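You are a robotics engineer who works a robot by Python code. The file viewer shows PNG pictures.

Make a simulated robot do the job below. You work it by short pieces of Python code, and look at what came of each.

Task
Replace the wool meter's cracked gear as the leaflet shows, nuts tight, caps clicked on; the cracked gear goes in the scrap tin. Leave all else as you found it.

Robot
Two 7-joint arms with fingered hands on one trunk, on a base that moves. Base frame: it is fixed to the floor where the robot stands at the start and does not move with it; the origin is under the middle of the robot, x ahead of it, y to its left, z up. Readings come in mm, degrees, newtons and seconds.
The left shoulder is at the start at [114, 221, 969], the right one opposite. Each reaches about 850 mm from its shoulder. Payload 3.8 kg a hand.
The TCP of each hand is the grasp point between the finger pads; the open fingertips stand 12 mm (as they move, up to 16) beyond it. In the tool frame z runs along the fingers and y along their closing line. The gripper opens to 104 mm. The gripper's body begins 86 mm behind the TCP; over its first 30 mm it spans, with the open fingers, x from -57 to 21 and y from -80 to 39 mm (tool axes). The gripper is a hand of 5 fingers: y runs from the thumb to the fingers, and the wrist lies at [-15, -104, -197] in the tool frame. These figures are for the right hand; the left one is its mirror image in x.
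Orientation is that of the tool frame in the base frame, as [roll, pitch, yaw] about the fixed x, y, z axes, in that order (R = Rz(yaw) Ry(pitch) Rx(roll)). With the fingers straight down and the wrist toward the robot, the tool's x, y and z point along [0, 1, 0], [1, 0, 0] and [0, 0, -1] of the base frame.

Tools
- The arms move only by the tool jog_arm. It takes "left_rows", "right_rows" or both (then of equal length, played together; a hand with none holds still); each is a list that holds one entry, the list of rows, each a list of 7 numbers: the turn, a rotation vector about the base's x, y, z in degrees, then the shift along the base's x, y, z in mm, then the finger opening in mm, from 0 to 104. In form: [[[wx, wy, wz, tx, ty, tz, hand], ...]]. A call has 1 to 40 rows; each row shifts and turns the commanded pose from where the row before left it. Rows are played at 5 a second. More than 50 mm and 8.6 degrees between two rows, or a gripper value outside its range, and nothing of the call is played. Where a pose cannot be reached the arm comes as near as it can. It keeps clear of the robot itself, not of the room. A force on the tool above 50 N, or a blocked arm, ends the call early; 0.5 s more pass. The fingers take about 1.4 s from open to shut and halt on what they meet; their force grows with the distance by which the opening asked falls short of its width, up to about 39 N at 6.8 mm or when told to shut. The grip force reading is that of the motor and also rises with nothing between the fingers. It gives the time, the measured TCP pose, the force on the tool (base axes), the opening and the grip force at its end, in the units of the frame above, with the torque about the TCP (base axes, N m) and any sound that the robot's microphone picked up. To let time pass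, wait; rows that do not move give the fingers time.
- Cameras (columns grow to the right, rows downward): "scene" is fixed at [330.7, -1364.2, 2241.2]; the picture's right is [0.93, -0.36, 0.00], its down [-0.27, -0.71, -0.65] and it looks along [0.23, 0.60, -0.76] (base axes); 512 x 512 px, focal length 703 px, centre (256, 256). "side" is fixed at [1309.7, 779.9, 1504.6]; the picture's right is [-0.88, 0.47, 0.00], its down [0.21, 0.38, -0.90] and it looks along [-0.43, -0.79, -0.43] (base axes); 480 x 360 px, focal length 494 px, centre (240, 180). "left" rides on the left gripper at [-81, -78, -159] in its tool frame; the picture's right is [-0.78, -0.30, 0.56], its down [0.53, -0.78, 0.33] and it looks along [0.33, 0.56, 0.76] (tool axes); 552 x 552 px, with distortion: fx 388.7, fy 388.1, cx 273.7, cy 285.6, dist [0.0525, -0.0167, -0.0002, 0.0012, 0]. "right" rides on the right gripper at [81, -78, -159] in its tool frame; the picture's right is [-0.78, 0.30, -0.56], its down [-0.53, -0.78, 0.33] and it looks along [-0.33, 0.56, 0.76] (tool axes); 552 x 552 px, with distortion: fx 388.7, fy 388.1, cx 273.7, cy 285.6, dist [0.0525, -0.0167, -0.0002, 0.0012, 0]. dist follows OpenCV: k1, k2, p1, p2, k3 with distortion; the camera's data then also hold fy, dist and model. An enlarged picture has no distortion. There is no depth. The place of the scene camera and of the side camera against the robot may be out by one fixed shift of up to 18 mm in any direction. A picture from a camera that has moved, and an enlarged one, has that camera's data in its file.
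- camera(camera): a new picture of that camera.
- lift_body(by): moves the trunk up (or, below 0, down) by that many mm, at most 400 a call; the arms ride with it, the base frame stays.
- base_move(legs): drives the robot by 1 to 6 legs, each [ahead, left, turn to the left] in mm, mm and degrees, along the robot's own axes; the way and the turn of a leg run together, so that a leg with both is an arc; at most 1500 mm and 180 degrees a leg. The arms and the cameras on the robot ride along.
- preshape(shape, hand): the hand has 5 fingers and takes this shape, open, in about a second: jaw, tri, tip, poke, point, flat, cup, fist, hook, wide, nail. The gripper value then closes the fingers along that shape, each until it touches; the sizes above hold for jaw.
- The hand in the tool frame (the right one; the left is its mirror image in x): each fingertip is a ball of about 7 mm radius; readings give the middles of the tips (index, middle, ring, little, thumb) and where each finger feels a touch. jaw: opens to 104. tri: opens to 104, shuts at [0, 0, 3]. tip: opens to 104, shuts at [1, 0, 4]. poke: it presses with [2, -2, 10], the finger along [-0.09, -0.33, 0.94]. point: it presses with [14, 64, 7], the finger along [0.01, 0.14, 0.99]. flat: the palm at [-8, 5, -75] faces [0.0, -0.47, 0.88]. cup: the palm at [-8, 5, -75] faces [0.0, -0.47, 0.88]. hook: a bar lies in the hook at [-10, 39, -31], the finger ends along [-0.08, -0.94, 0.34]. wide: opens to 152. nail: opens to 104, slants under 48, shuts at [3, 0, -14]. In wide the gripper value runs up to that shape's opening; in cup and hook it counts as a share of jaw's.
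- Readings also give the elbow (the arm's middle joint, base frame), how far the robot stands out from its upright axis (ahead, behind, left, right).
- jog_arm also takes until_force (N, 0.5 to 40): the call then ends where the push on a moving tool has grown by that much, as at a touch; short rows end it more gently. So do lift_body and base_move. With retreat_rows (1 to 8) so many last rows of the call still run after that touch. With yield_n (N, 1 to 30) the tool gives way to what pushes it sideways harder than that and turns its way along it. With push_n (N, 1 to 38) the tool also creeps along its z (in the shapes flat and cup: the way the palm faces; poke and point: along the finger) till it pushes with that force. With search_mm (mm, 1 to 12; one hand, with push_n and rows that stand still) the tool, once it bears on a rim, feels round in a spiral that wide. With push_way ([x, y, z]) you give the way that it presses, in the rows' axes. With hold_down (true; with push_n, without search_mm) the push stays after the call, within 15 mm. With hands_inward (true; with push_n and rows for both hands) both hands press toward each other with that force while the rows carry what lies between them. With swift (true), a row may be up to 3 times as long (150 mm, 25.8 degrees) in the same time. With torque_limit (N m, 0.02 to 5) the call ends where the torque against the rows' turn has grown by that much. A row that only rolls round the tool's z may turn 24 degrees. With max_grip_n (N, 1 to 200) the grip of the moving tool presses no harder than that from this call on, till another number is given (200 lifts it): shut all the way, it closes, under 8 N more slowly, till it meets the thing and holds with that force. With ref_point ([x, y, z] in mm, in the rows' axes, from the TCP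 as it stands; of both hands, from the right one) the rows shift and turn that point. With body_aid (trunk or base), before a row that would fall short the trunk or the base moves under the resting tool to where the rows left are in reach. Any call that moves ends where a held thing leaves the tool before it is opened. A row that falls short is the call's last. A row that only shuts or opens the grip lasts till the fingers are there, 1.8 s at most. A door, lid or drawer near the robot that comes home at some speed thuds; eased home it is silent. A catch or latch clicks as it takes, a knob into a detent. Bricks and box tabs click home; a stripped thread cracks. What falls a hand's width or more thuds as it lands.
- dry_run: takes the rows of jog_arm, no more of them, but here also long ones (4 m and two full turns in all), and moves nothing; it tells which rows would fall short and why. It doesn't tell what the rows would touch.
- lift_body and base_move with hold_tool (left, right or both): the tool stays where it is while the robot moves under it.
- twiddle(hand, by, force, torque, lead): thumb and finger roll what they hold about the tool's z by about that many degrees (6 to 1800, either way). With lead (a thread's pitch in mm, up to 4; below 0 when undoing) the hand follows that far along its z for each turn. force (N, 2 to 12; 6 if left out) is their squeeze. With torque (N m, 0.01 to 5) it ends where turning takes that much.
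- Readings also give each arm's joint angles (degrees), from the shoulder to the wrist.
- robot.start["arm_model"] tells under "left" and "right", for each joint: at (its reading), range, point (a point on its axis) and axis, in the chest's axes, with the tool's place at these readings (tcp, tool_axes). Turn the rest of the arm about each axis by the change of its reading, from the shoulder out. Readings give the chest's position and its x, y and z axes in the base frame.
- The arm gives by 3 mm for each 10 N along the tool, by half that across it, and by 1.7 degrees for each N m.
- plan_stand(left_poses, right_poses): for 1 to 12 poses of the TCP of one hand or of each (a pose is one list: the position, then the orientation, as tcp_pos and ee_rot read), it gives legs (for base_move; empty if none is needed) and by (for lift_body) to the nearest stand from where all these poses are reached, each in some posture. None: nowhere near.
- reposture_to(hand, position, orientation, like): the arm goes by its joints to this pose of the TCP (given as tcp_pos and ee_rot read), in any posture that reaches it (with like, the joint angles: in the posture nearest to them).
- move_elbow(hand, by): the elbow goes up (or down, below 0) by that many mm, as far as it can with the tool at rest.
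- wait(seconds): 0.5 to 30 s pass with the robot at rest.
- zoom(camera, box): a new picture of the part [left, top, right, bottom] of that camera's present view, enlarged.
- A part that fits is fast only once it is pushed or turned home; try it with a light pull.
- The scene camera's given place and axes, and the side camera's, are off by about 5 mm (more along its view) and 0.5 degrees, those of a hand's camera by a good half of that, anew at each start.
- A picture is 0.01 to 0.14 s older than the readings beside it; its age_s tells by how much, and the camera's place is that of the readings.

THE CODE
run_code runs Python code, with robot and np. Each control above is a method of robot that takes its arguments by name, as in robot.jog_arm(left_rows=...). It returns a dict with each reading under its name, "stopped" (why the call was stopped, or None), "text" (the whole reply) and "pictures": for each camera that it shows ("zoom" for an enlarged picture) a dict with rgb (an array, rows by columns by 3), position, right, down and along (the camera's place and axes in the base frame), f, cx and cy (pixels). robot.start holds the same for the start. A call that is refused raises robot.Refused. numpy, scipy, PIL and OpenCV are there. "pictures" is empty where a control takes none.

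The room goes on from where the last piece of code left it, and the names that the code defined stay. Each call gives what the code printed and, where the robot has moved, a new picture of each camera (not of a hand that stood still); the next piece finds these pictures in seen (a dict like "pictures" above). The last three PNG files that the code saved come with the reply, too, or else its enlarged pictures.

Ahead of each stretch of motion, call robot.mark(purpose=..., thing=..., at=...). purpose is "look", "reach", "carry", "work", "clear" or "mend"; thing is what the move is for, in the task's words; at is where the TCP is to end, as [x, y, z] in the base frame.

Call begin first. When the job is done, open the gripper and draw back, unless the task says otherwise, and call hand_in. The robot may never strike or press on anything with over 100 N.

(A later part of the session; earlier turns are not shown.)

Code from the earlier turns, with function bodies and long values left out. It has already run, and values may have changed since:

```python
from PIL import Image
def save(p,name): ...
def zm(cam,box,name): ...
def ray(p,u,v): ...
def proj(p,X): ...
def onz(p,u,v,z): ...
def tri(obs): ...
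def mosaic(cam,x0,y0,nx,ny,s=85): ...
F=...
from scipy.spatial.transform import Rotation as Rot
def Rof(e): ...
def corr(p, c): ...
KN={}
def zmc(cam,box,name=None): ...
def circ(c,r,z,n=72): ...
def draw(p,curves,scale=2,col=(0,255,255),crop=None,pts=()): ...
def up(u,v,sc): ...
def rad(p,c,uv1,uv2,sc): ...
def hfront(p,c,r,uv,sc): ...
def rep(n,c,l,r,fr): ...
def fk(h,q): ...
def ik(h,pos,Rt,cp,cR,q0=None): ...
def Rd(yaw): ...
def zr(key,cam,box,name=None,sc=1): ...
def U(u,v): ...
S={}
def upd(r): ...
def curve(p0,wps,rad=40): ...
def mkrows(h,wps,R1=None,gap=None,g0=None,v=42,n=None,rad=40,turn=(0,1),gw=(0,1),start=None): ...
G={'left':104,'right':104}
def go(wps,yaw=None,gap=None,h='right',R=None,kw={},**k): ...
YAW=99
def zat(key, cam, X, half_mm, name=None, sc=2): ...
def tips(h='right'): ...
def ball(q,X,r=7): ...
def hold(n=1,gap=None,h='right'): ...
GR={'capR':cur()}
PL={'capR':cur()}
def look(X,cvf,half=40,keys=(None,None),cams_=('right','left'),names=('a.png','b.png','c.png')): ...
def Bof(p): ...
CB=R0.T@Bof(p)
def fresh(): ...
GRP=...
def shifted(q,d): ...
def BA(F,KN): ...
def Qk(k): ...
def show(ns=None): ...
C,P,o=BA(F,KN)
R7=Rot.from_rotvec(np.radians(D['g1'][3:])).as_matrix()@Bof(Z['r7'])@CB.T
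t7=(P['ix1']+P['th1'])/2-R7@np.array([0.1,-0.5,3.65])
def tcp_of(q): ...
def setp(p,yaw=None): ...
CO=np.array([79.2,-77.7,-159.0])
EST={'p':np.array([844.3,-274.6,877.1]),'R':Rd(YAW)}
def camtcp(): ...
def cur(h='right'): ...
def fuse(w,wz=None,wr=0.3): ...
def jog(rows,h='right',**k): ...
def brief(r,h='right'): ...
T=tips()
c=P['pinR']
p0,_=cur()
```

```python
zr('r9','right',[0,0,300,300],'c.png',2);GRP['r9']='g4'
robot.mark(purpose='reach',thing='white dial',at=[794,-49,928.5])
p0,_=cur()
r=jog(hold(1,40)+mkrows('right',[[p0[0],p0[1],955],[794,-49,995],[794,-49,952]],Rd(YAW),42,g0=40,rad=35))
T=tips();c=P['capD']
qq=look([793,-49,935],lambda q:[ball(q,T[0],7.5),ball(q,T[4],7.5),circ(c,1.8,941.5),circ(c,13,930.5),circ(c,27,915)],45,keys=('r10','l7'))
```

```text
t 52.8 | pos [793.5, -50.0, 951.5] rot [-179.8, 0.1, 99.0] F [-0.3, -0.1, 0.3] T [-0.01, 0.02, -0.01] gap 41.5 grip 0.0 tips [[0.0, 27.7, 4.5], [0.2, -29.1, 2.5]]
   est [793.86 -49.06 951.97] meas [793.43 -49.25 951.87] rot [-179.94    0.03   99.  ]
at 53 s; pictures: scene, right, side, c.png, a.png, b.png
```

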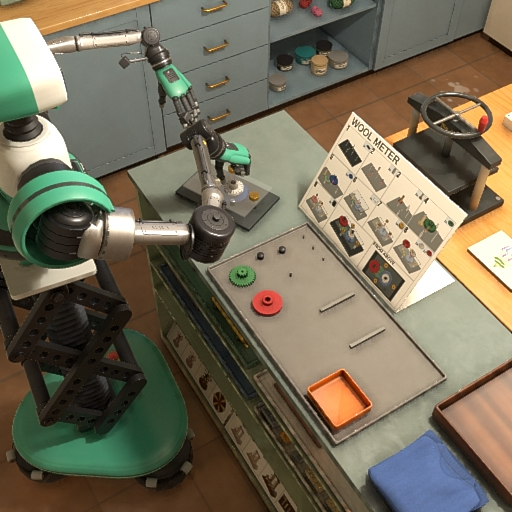

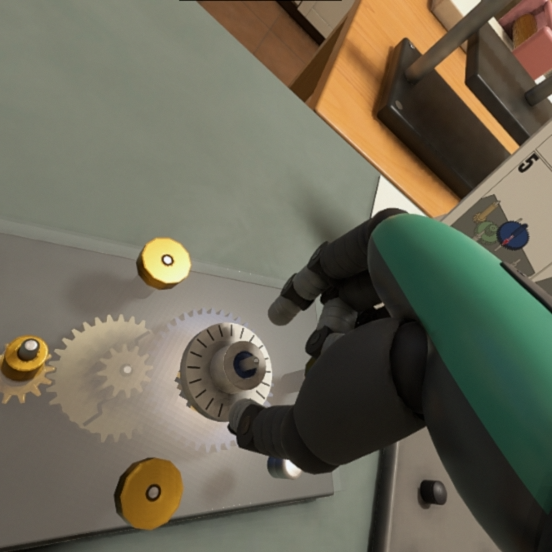

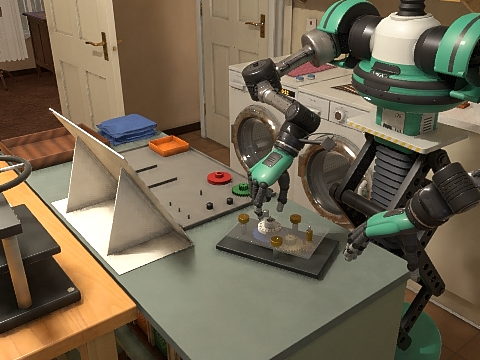

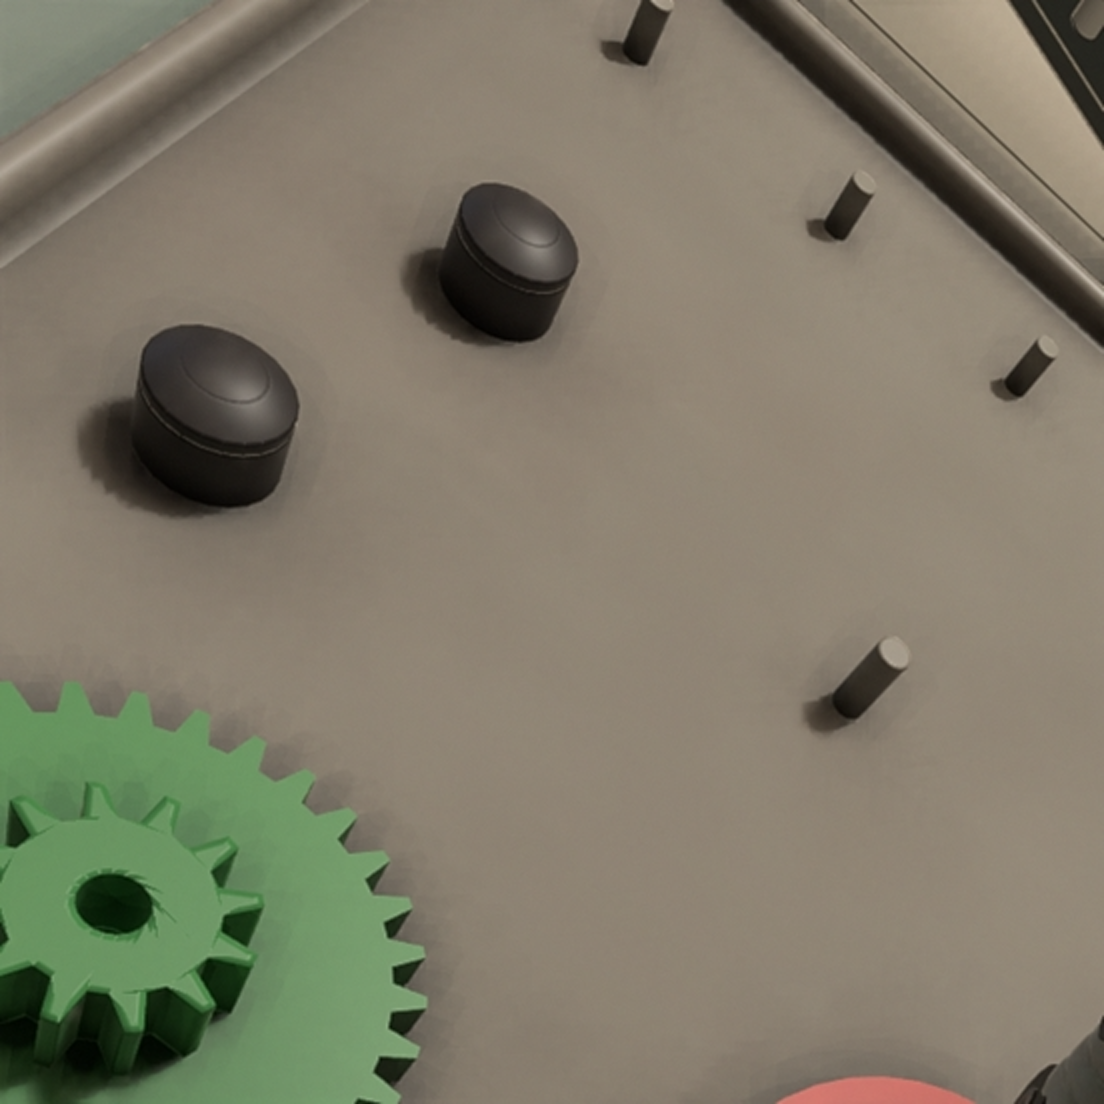

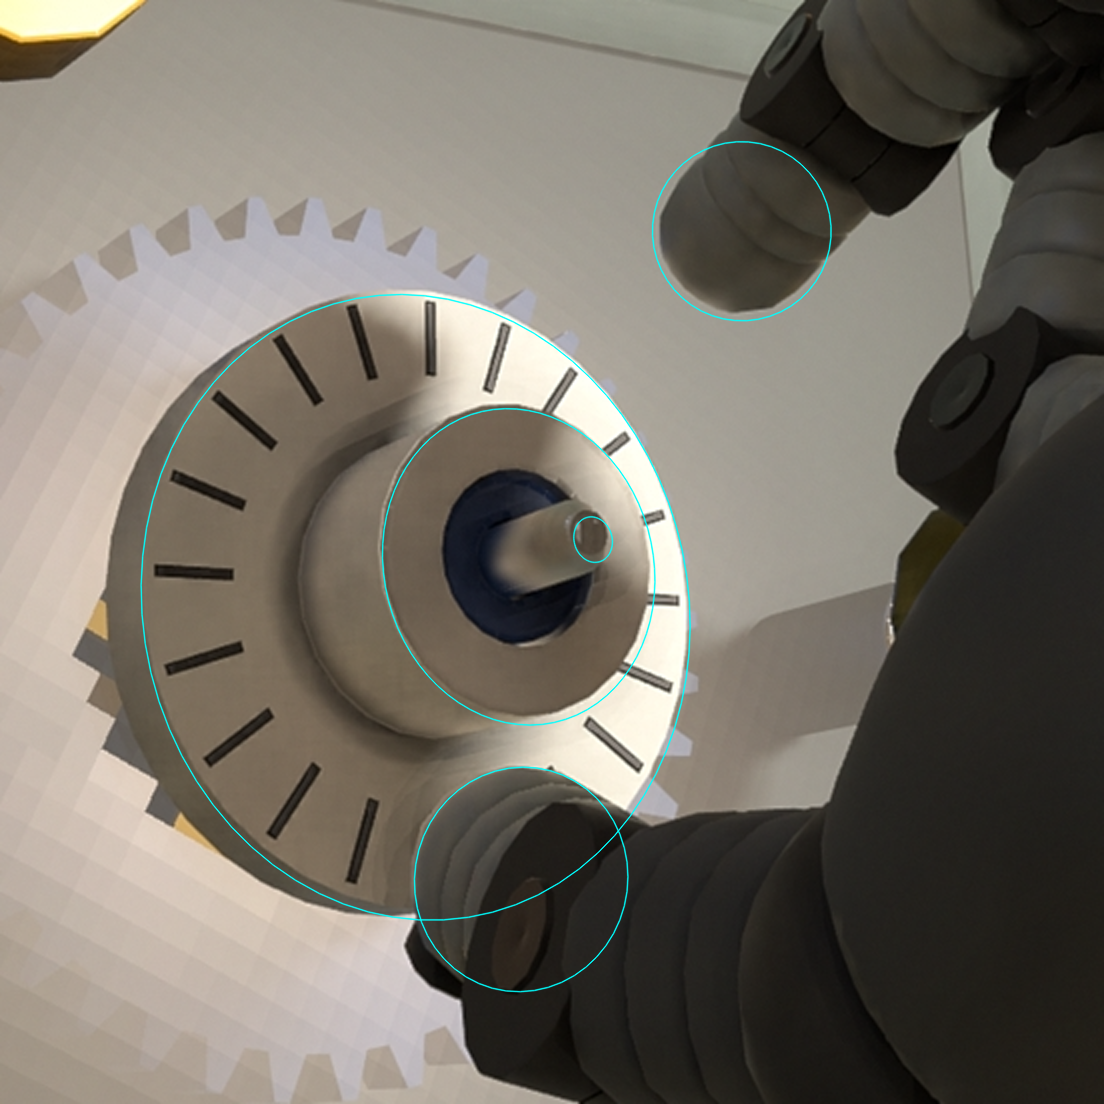

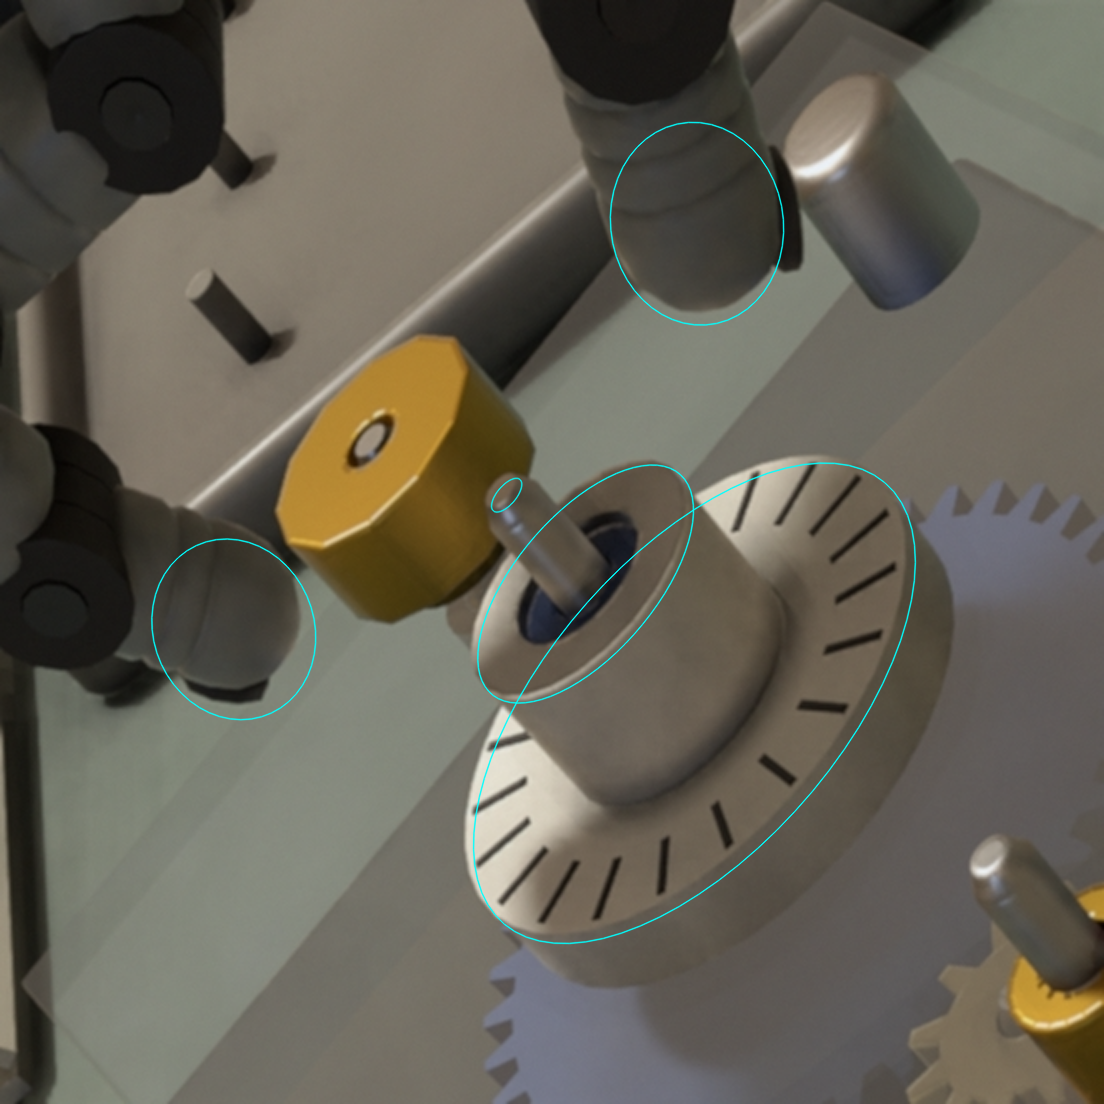

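```python
zr('r11','right',[0,235,310,545],'c.png',2);GRP['r11']=GRP['r10']='g5';GRP['l7']='h4'
r=jog(mkrows('right',[[794.3,-49.2,929.8]],Rd(YAW),36,v=9)+hold(1,0),max_grip_n=12)
GR['dial']=cur()
robot.mark(purpose='carry',thing='white dial',at=[766,-505,888])
r=jog([[0,0,0,0,0,z,0] for z in (1.5,2.5,4,5,5,5,5,5,5,4)],until_force=8)
qq=look([793,-49,950],[],50,cams_=('right','left'))
```

```text
t 55.5 | pos [794.3, -50.3, 929.8] rot [-179.8, 0.0, 99.1] F [-0.4, -0.5, 0.3] T [0.02, -0.04, -0.02] gap 19.9 grip 12.1 tips [[0.4, 15.7, 3.3], [-0.7, -17.0, 2.5]]
    right_touch: [[0.7, 11.9, 3.0], -, -, -, [0.6, -12.4, 3.4]]
   est [794.2  -49.37 930.01] meas [793.91 -49.88 930.63] rot [-179.94    0.     99.03]
t 57.8 | pos [794.3, -49.8, 972.7] rot [-179.8, 0.0, 99.1] F [0.6, -0.2, 0.1] T [0.0, -0.01, 0.01] gap 19.9 grip 11.9 tips [[0.4, 15.7, 3.3], [-0.7, -17.0, 2.5]]
    right_touch: [[0.6, 11.7, 4.1], -, -, -, [-0.1, -11.2, 2.5]]
   est [794.1  -49.36 972.34] meas [793.8  -49.34 973.34] rot [-179.9     0.     99.05]
at 58 s; pictures: scene, right, side, c.png, a.png, b.png
```

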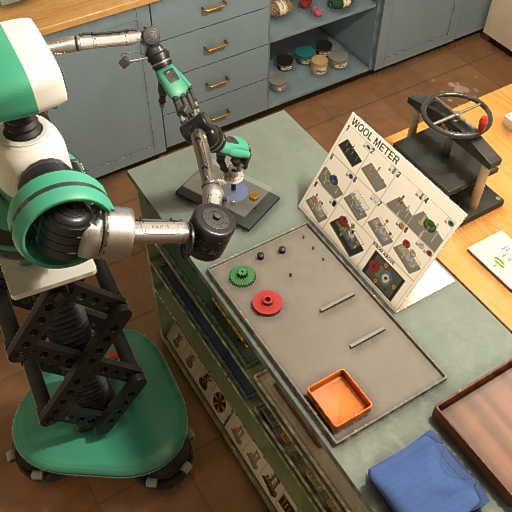

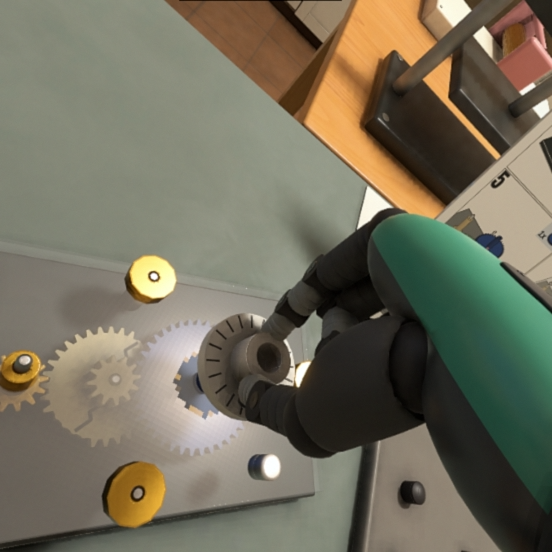

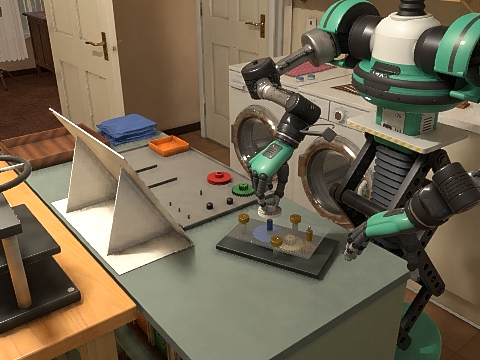

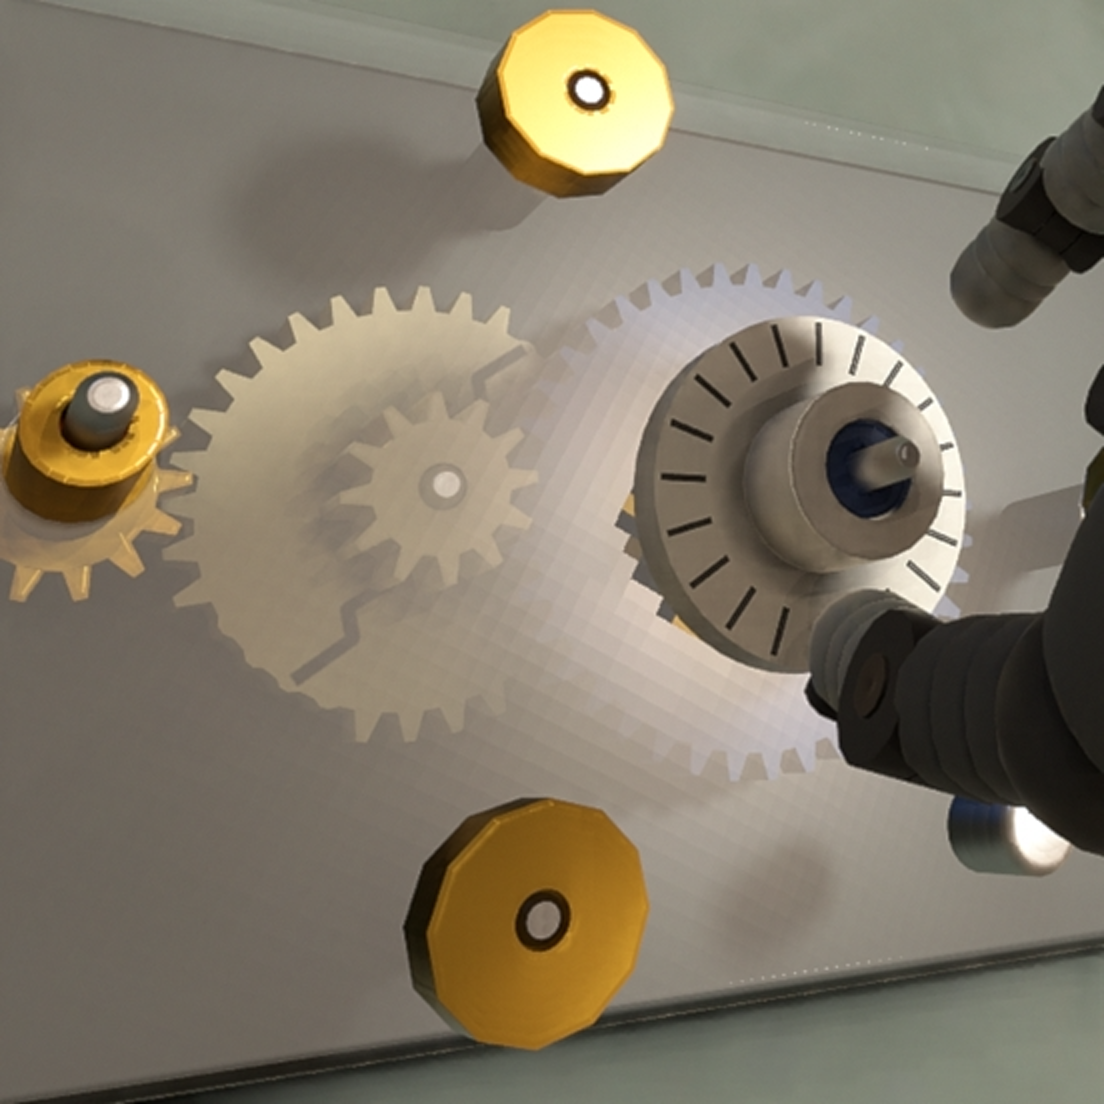

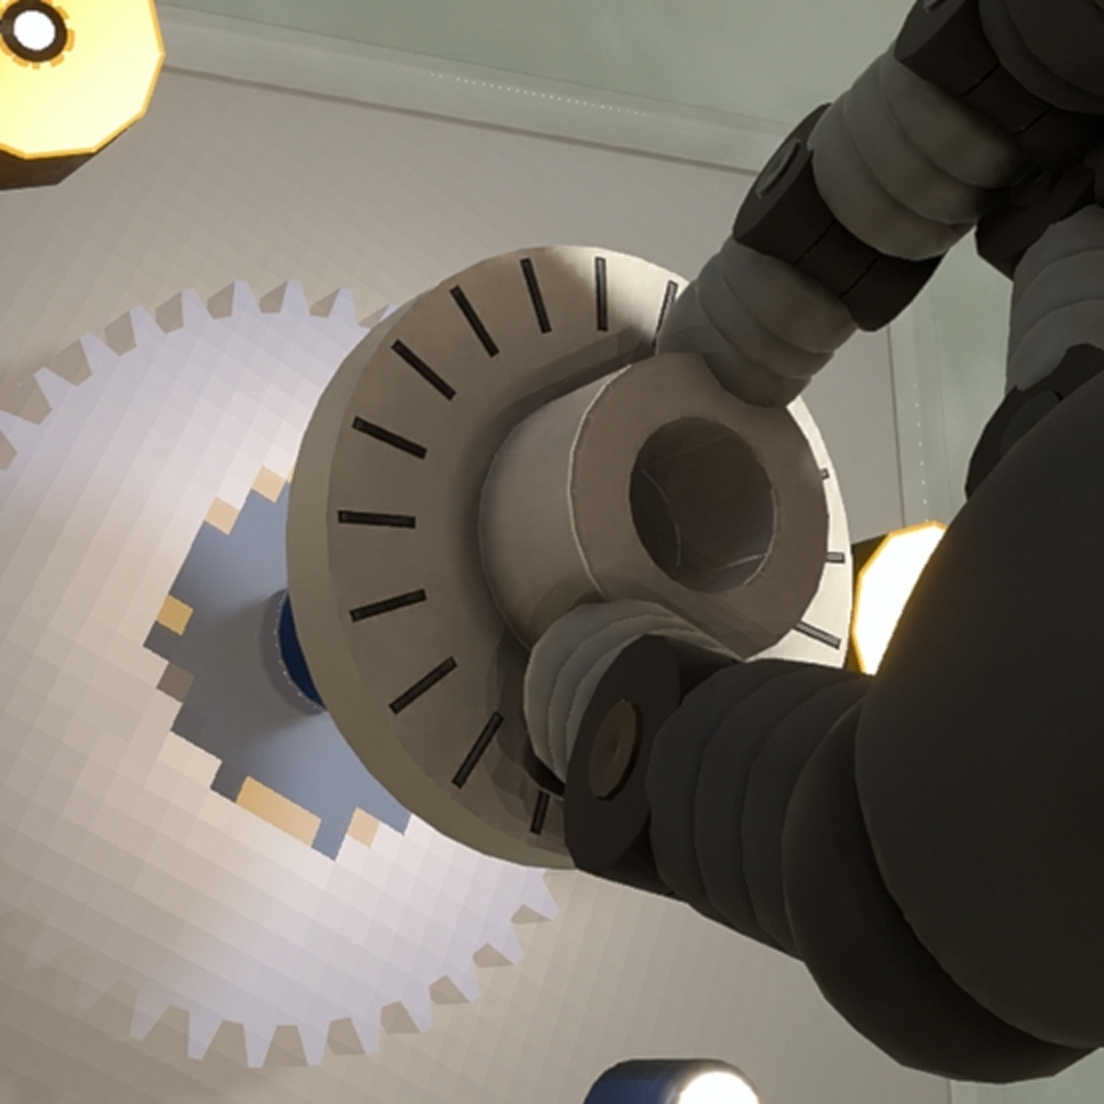

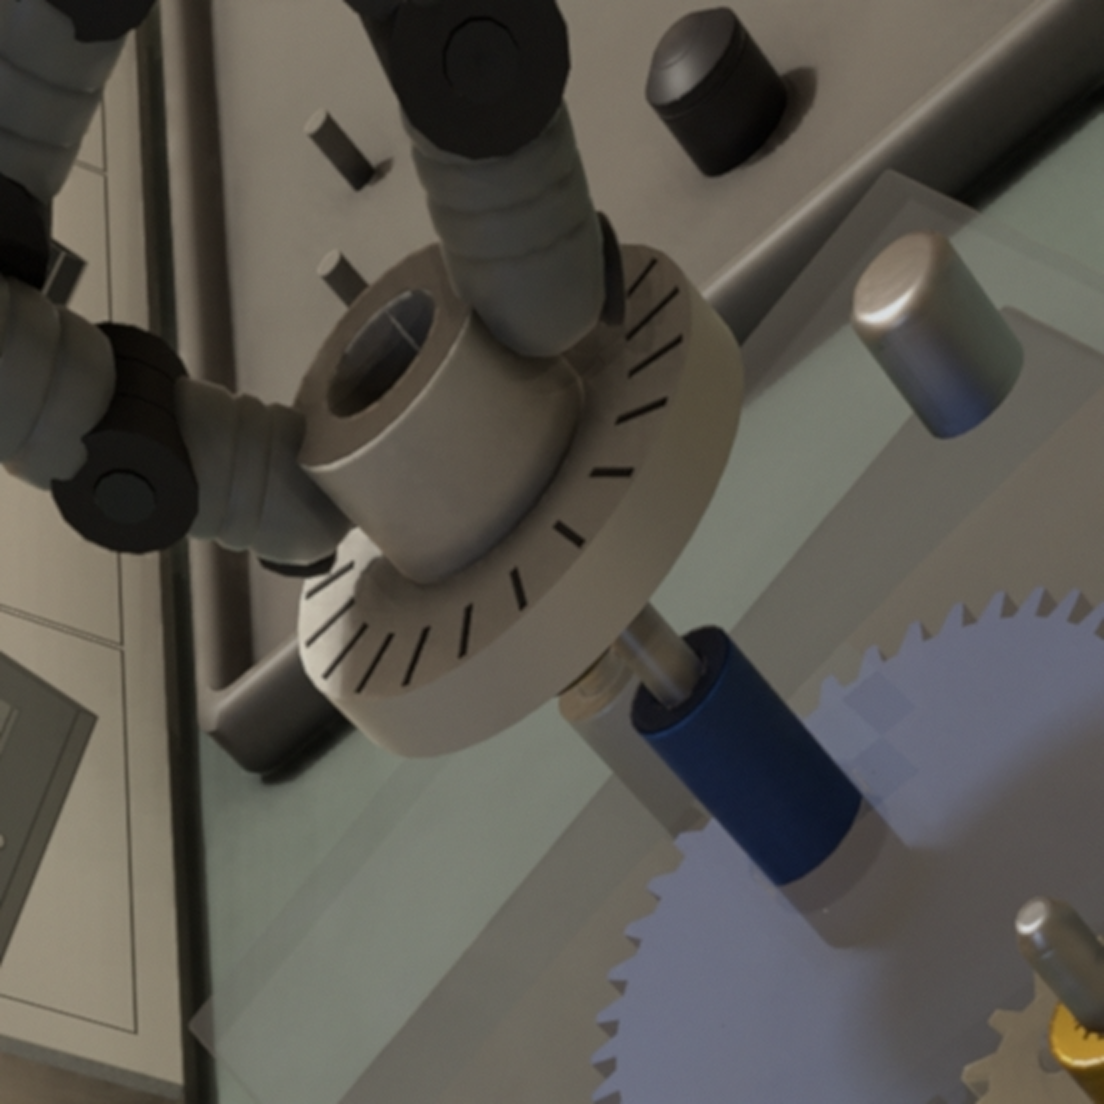

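```python
p0,_=cur()
r=go([[p0[0],p0[1],985],[762,-505,955],[762,-505,894]],YAW,rad=35)
r=jog([[0,0,0,0,0,-1.2,0]]*10,until_force=2.0)
PL['dial']=cur()
F['nutB'].append(('r11',*U(589,90)));F['nutA'].append(('r11',*U(543,919)));F['pin'].append(('r11',*U(445,484)));F['pinR']+=[('r11',*U(108,394)),('l7',*U(989,856))]
F['pinD']=[('r11',*U(908,454)),('r10',*U(590,535)),('l7',*U(505,492))];F['nutC'].append(('l7',*U(371,440)));F['peg1'].append(('l7',*U(201,284)))
F['peg1'].append(('r9',*U(661,3)));F['peg2'].append(('r9',*U(864,182)));F['peg3'].append(('r9',*U(1047,347)));F['peg4'].append(('r9',*U(893,652)));F['green'].append(('r9',*U(113,902)))
C,P,o=BA(F,KN);print(o.cost);show(['nutA','nutB','nutC','pin','pinR','pinD','knob','green','peg1','peg2','peg3','peg4'])
q=zat('t','right',[762,-505,880],55,'a.png')
```

```text
t 61.5 | pos [761.8, -505.3, 894.3] rot [-180.0, 0.0, 99.0] F [0.1, -0.5, -0.3] T [0.0, -0.04, -0.02] gap 19.9 grip 12.2 tips [[0.4, 15.7, 3.3], [-0.7, -17.0, 2.5]]
    right_touch: [[0.2, 12.2, 4.2], -, -, -, [0.3, -11.6, 2.9]]
   est [ 762.06 -504.92  893.91] meas [ 762.24 -504.66  893.66] rot [180.   0.  99.]
t 63.4 | pos [763.7, -505.6, 889.6] rot [-180.0, 0.0, 98.9] F [-0.1, 0.0, 0.9] T [-0.01, -0.01, -0.01] gap 19.9 grip 11.9 tips [[0.4, 15.7, 3.3], [1.2, -16.9, 2.5]]
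    right_touch: [[-0.8, 12.4, 3.5], -, -, -, [0.7, -11.8, 3.1]]
    stopped in row 7 (right hand): the force on the tool changed by as much as was asked; the commanded pose now lies on the row's line, as far along as the tool got
   est [ 762.4  -504.93  890.  ] meas [ 763.42 -504.96  890.  ] rot [180.     0.    98.97]
55.71061194922112
{'scene': array([  0.12,   0.48,   0.19,   3.54, -15.46,   7.24]), 'side': array([ -0.07,  -0.28,   0.45,  -1.99,   2.95, -10.88]), 'right': array([ 0.31,  0.02, -0.22, -1.29,  1.92,  3.49]), 'left': array([ 0.28,  0.14, -0.08,  0.43, -1.54, -3.57])}
{'g0': array([-0.41, -0.57, -0.01, -0.03,  0.04, -0.06]), 'g1': array([ 0.53,  0.04, -0.23, -0.02, -0.02,  0.11]), 'g2': array([-0.13,  1.39, -0.12,  0.04,  0.01, -0.06]), 'g3': array([ 0.64,  0.03, -0.16,  0.01, -0.02,  0.  ]), 'h0': array([ 0.06,  0.54, -0.34,  0.03,  0.04,  0.02]), 'h1': array([-0.15, -0.37,  0.01, -0.02,  0.03, -0.01]), 'h2': array([ 0.12, -0.26,  0.5 , -0.08, -0.  , -0.  ]), 'h3': array([-0.18, -0.14,  0.13, -0.12, -0.03,  0.03]), 'g4': array([-0.17,  0.16,  0.38,  0.02, -0.01,  0.08]), 'g5': array([-0.53, -0.6 ,  0.06, -0.01,  0.01, -0.02]), 'h4': array([-0.14,  0.15, -0.18,  0.05,  0.04, -0.05])}
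nutA [724.35 -45.39 921.6 ] [('sc', [-0.0, 0.9]), ('si', [0.4, 0.2]), ('r', [-0.5, 0.3]), ('l4', [0.1, -0.0]), ('r6', [0.3, -0.5]), ('si2', [0.1, -0.5]), ('r8', [-0.1, -0.0]), ('l6', [-0.0, 0.1]), ('r11', [0.0, 0.0])]
nutB [815.65  15.64 921.68] [('sc', [-0.1, 0.6]), ('si', [-0.1, -0.1]), ('l3', [-0.0, -0.0]), ('l4', [0.1, 0.1]), ('r8', [0.1, 0.0]), ('l6', [0.0, -0.0]), ('r11', [-0.1, -0.1])]
nutC [ 830.88 -106.18  921.56] [('sc', [-0.2, 0.3]), ('si', [-0.0, -0.3]), ('r', [-0.1, -0.1]), ('l4', [-0.0, 0.0]), ('l6', [0.0, 0.0]), ('l7', [-0.1, -0.0])]
pin [764.63  -6.58 898.53] [('sc', [0.5, -0.5]), ('si', [0.0, -0.5]), ('r', [-0.2, -0.4]), ('l3', [0.1, 0.1]), ('si2', [-0.0, 0.3]), ('r8', [-0.0, 0.0]), ('r11', [0.1, 0.0])]
pinR [739.61  30.69 940.56] [('r8', [0.0, -0.1]), ('l6', [0.0, -0.1]), ('r11', [0.0, -0.0]), ('l7', [0.1, 0.0])]
pinD [793.33 -50.12 940.06] [('r11', [0.2, 0.3]), ('r10', [-0.2, -0.1]), ('l7', [-0.1, 0.0])]
knob [ 770.25 -104.71  921.86] [('sc', [0.2, -0.1]), ('si', [0.2, 0.3]), ('r', [0.4, -0.1]), ('r8', [-0.1, 0.1])]
green [ 716.95 -315.59  889.91] [('sct', [-0.4, -0.3]), ('sit', [-0.1, 0.8]), ('r5', [0.0, 0.0]), ('r9', [0.0, -0.0])]
peg1 [ 913.8  -250.28  876.98] [('sct', [0.2, 0.1]), ('sit', [-0.4, 0.8]), ('r2', [0.0, 0.0]), ('r4', [0.4, 0.1]), ('l6', [0.1, 0.1]), ('l7', [0.2, 0.0]), ('r9', [-0.2, -0.5])]
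peg2 [ 921.41 -294.15  877.  ] [('sct', [0.1, 0.5]), ('sit', [0.6, -0.5]), ('r2', [0.3, -0.0]), ('r4', [-0.1, -0.1]), ('l6', [-0.3, 0.1]), ('r9', [-0.1, 0.2])]
peg3 [ 929.15 -338.38  876.92] [('sct', [0.1, 0.3]), ('sit', [0.6, 0.8]), ('r2', [0.1, -0.6]), ('r4', [-0.0, -0.0]), ('l6', [-0.2, -0.5]), ('r9', [-0.0, 0.0])]
peg4 [ 830.79 -355.91  881.28] [('sct', [-0.2, -0.0]), ('sit', [-0.0, -0.3]), ('r4', [-0.2, -0.1]), ('r9', [0.2, 0.1])]
at 63 s; pictures: scene, right, side, a.png
```

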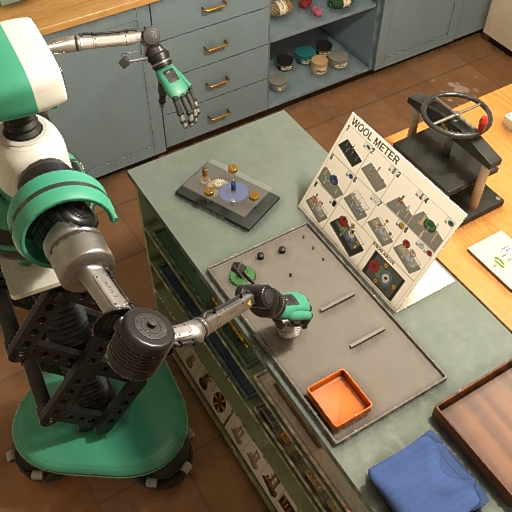

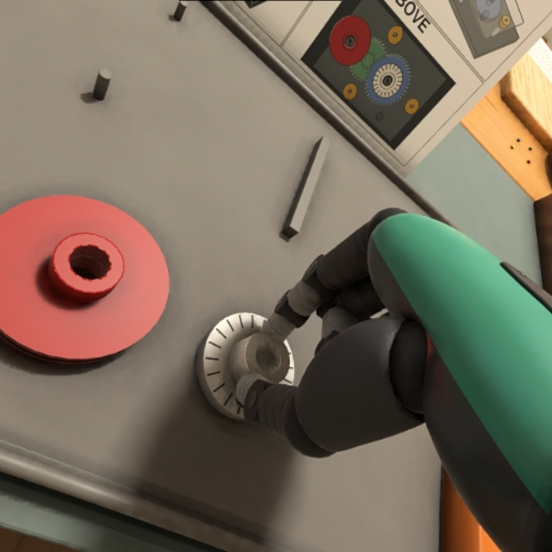

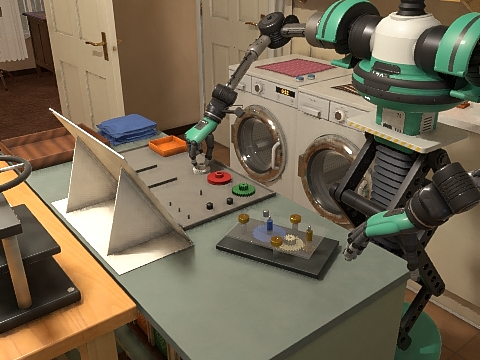

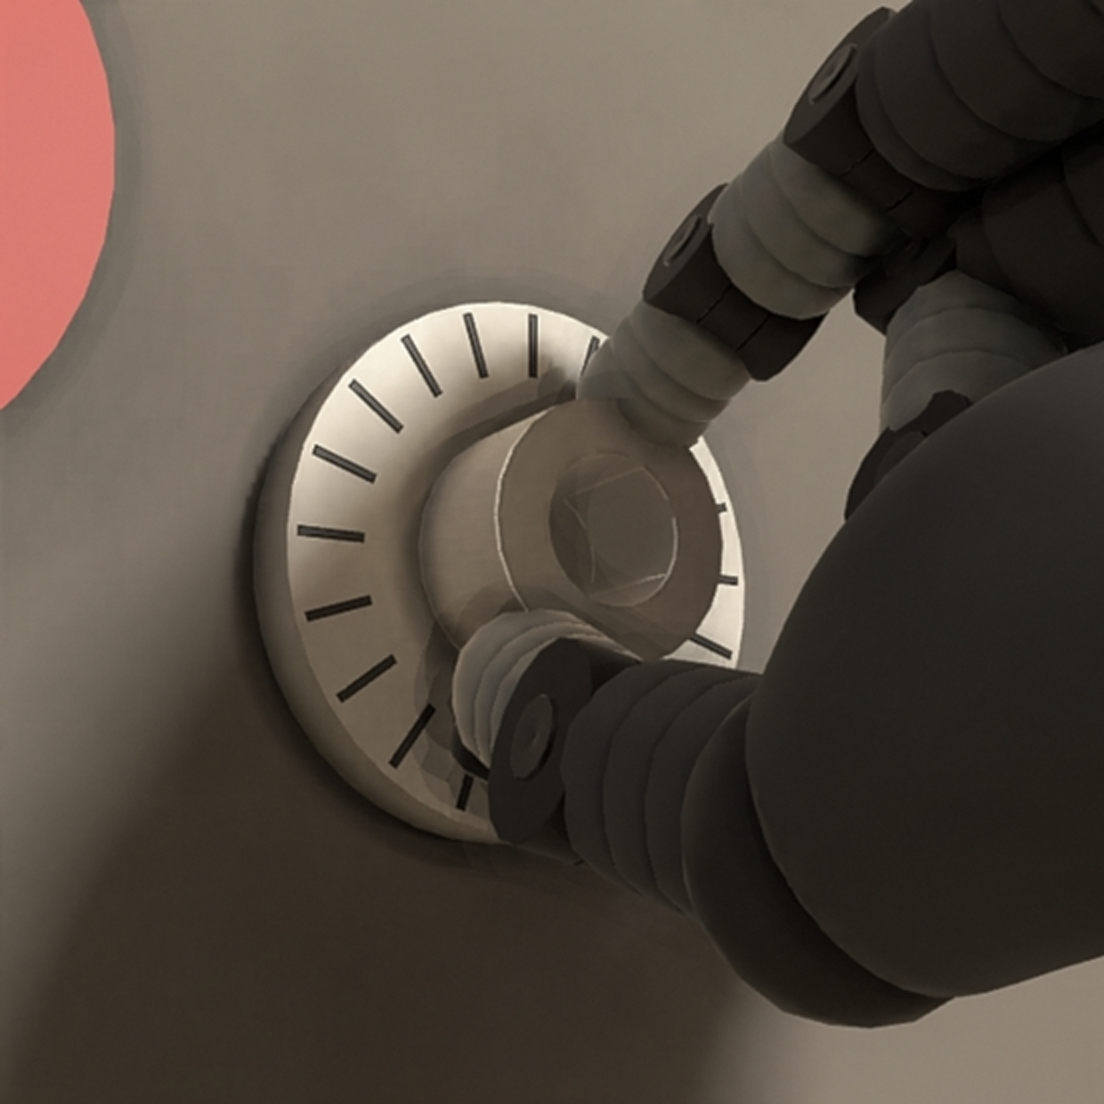

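```python
q=Qk('l4');t,R=t7,R7
def onplane(q,uv,t,R,ax,val):
    d=ray(q,*uv);n=R[:,ax];k=(val-(q['position']-t)@n)/(d@n);return R.T@(q['position']+k*d-t)
print('ix PIP',onplane(q,U(135,396),t,R,0,13),'ix DIP',onplane(q,U(292,495),t,R,0,10),'mid DIP',onplane(q,U(360,178),t,R,0,-2),'mid PIP low',onplane(q,U(235,335),t,R,0,-8),'th IP',onplane(q,U(698,95),t,R,0,10))
qs=zat('t','side',[762,-505,915],110);t,R=cur()
cv=[np.array([t+R@np.array([x,y,z]) for y in(-60,80)]) for x,z in[(0,-20)]]+[np.array([t+R@np.array([x,50,-20]) for x in(-60,20)])]
Image.fromarray(draw(qs,cv,2)).save('a.png')
qs=zat('t','scene',[762,-505,915],110);Image.fromarray(draw(qs,cv,2)).save('b.png')
```

```text
ix PIP [ 13.    39.49 -35.09] ix DIP [ 10.    35.26 -10.2 ] mid DIP [ -2.     2.96 -30.57] mid PIP low [ -8.    32.25 -23.2 ] th IP [ 10.   -38.94 -17.59]
at 63 s; pictures: a.png, b.png
```

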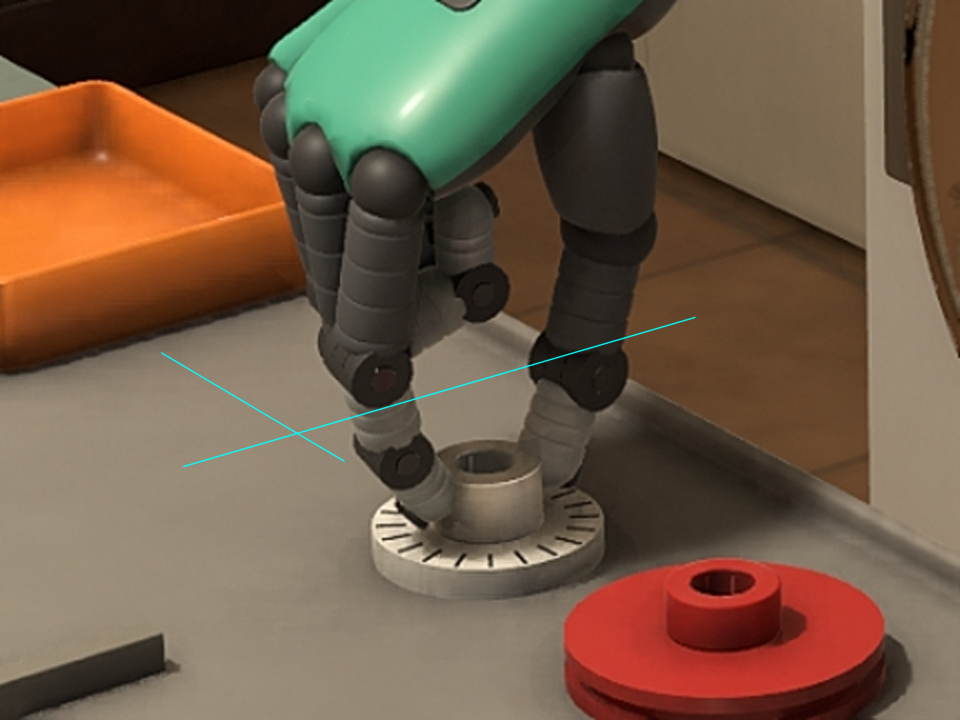

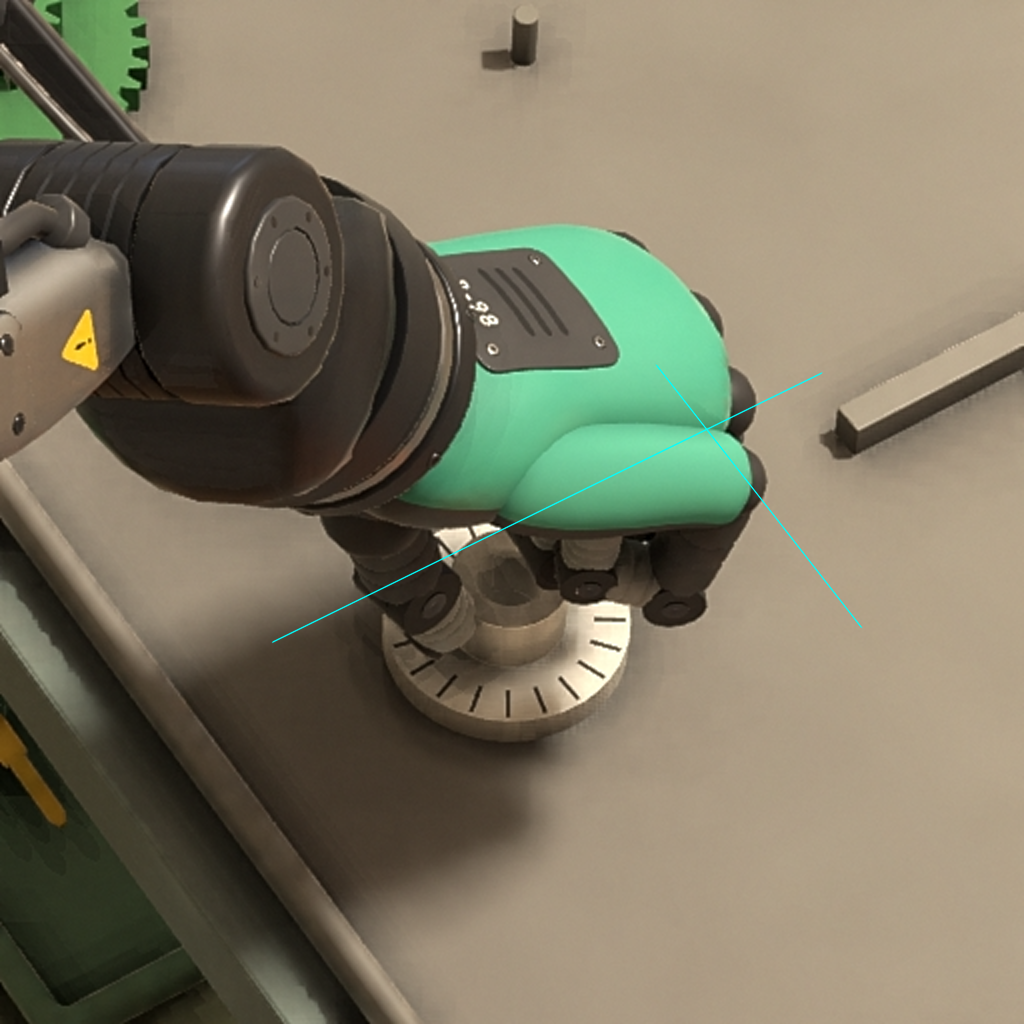

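```python
robot.mark(purpose='reach',thing='nut at the end of the plate',at=[831.6,-106.2,920])
p0,_=cur()
r=jog(hold(1,40)+mkrows('right',[[p0[0],p0[1],950],[831.6,-106.2,980],[831.6,-106.2,940]],Rd(YAW),42,g0=40,rad=35))
def over(c,rings): 
    T=tips();return lambda q:[ball(q,T[0],7.5),ball(q,T[4],7.5)]+[circ(c,r_,z_) for r_,z_ in rings]
qq=look([831,-106,925],over(P['nutC'],[(2,921.6),(13.3,921.6)]),40)
```

```text
t 68.1 | pos [831.3, -106.3, 941.0] rot [-180.0, 0.0, 98.9] F [0.6, -0.3, -0.2] T [0.02, 0.02, 0.03] gap 42.4 grip 0.1 tips [[-0.2, 27.1, 4.4], [-0.5, -29.6, 3.0]]
   est [ 831.44 -106.14  940.24] meas [ 830.94 -105.95  940.94] rot [180.     0.    98.97]
at 68 s; pictures: scene, right, side, a.png, b.png
```

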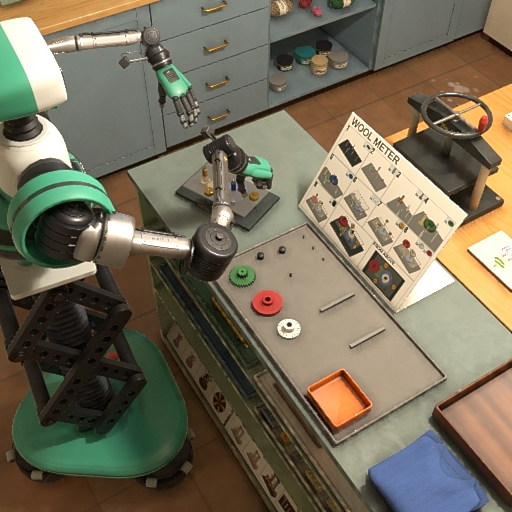

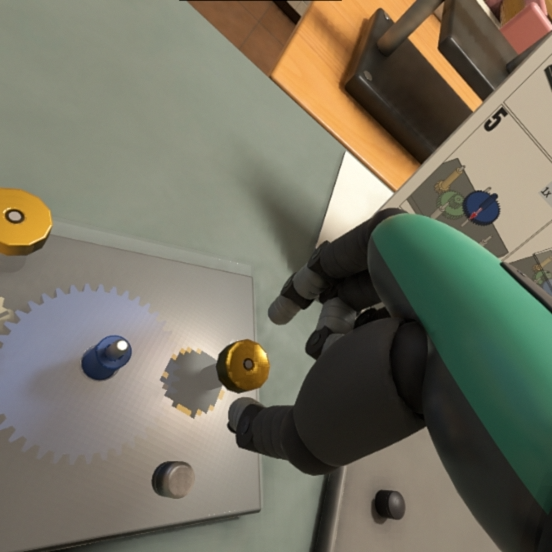

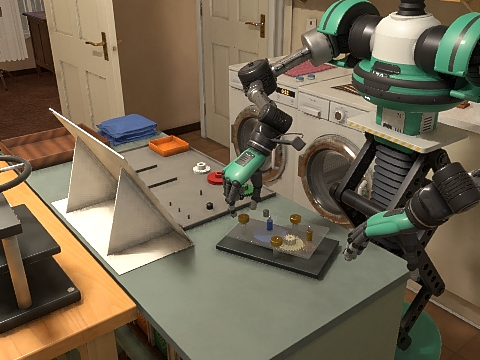

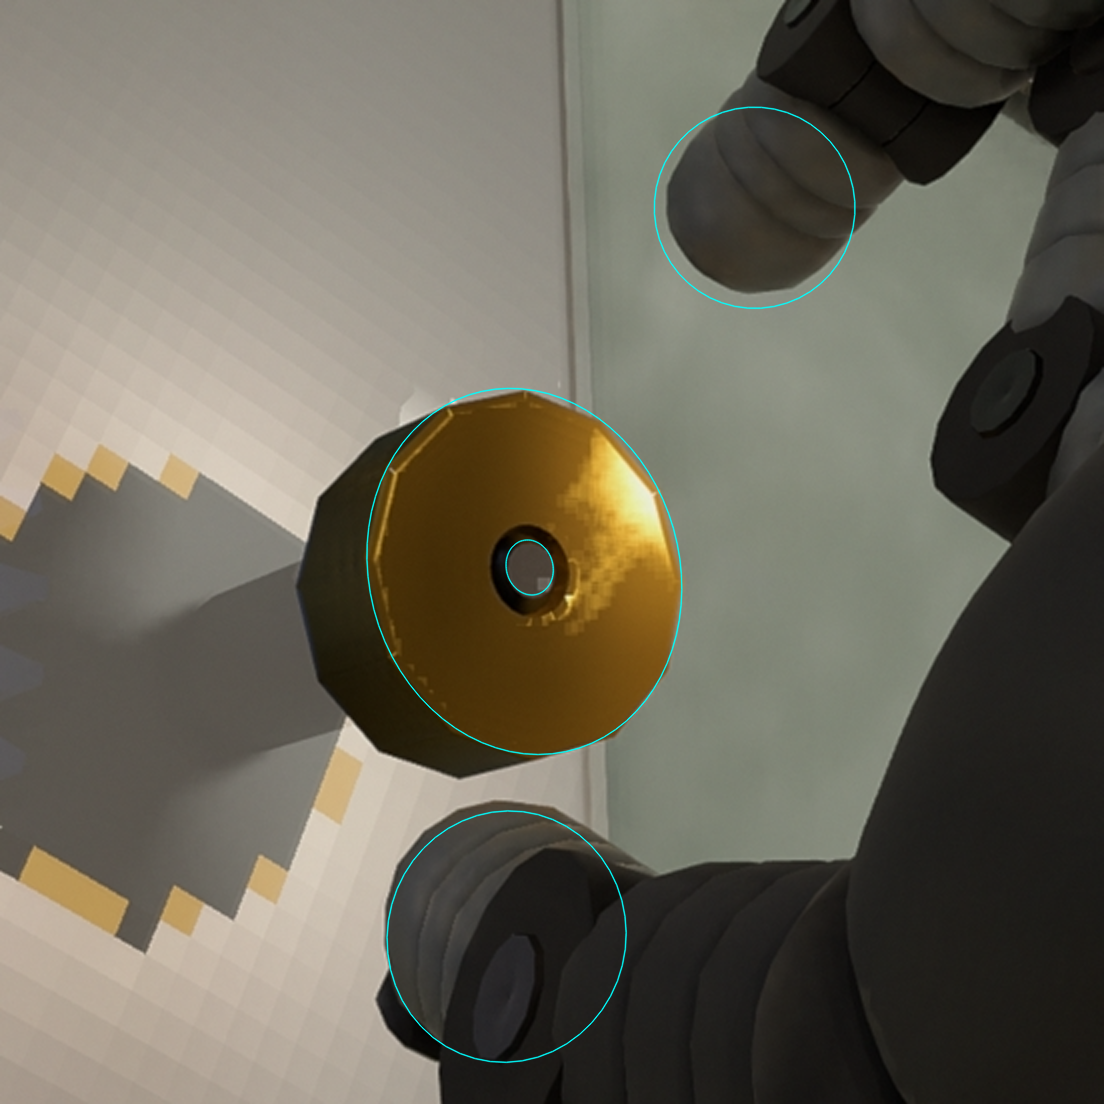

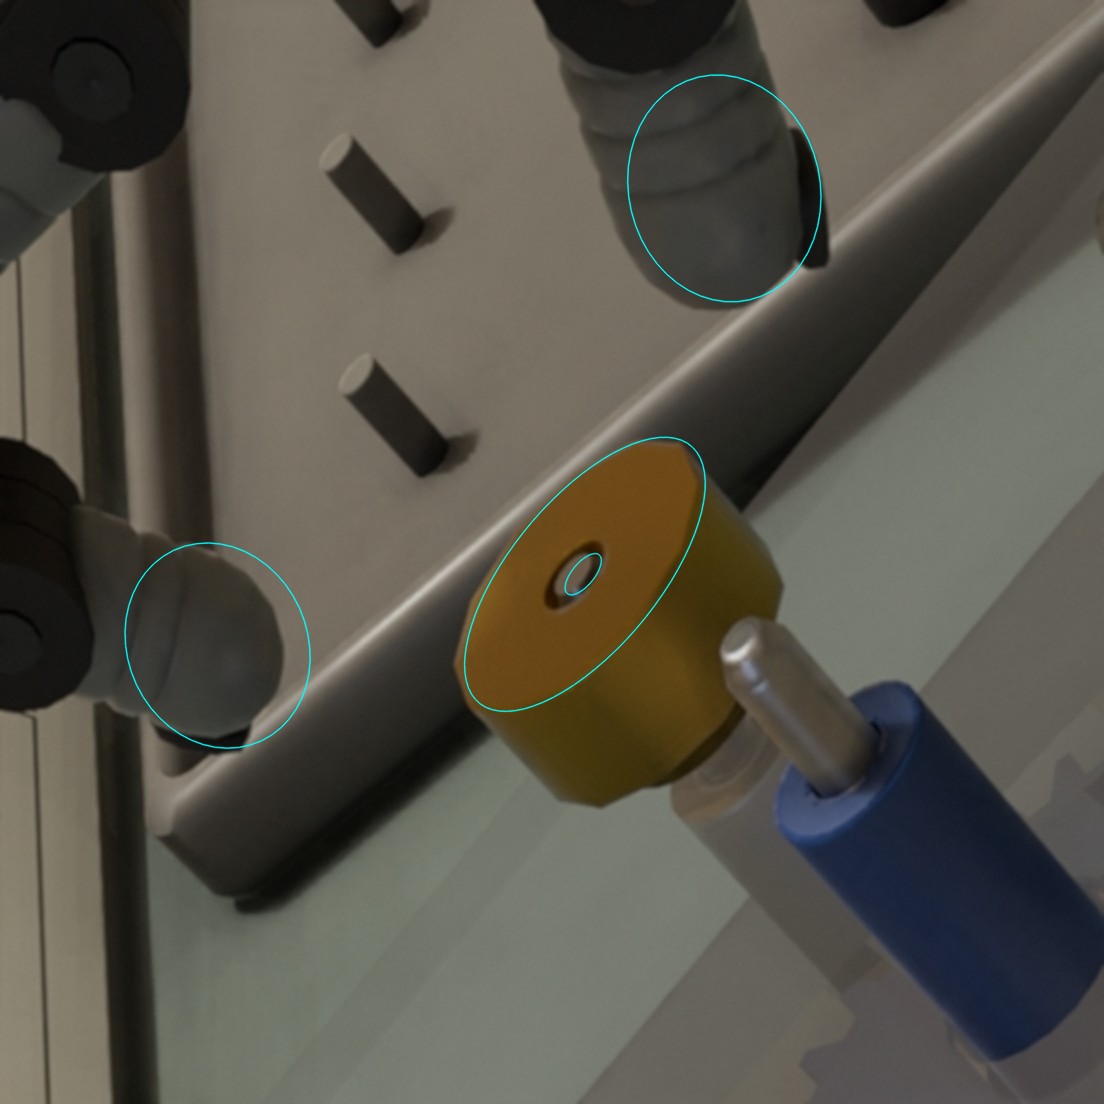

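```python
r=jog(mkrows('right',[[831.4,-106.1,920]],Rd(YAW),33,v=9),max_grip_n=200)
robot.mark(purpose='work',thing='nut at the end of the plate',at=[831.4,-106.1,928])
def twid(**k):
    r=robot.twiddle(hand='right',**k);brief(r);fuse(0.5,1,1);G['right']=r['right_finger_gap'];return r
r=twid(by=-360,lead=-2,force=8)
qq=look([831,-106,920],over(P['nutC'],[(2,921.6),(13.3,921.6)]),35,cams_=('right','left','side'))
```

```text
t 69.4 | pos [830.4, -107.3, 919.8] rot [-180.0, 0.0, 98.9] F [-0.5, -0.1, -0.4] T [-0.01, 0.02, 0.02] gap 33.0 grip 0.0 tips [[0.0, 23.9, 4.1], [0.3, -25.2, 3.3]]
   est [ 831.53 -106.25  919.85] meas [ 831.92 -106.69  919.41] rot [180.     0.    98.97]
t 108.9 | pos [831.0, -107.3, 921.6] rot [179.5, -0.2, 159.3] F [-0.2, -0.8, -0.2] T [0.02, 0.02, -0.02] gap 22.4 grip 0.1 tips [[-0.9, 18.8, 5.0], [0.2, -19.4, 3.4]]
    right_mean force: [-0.32, -0.1, 0.27]
    fingers rolled: -360.0
    strokes: 5
   est [ 831.2  -106.64  921.28] meas [ 830.87 -107.04  921.28] rot [179.5  -0.2 159.3]
at 109 s; pictures: scene, right, side, a.png, b.png, c.png
```

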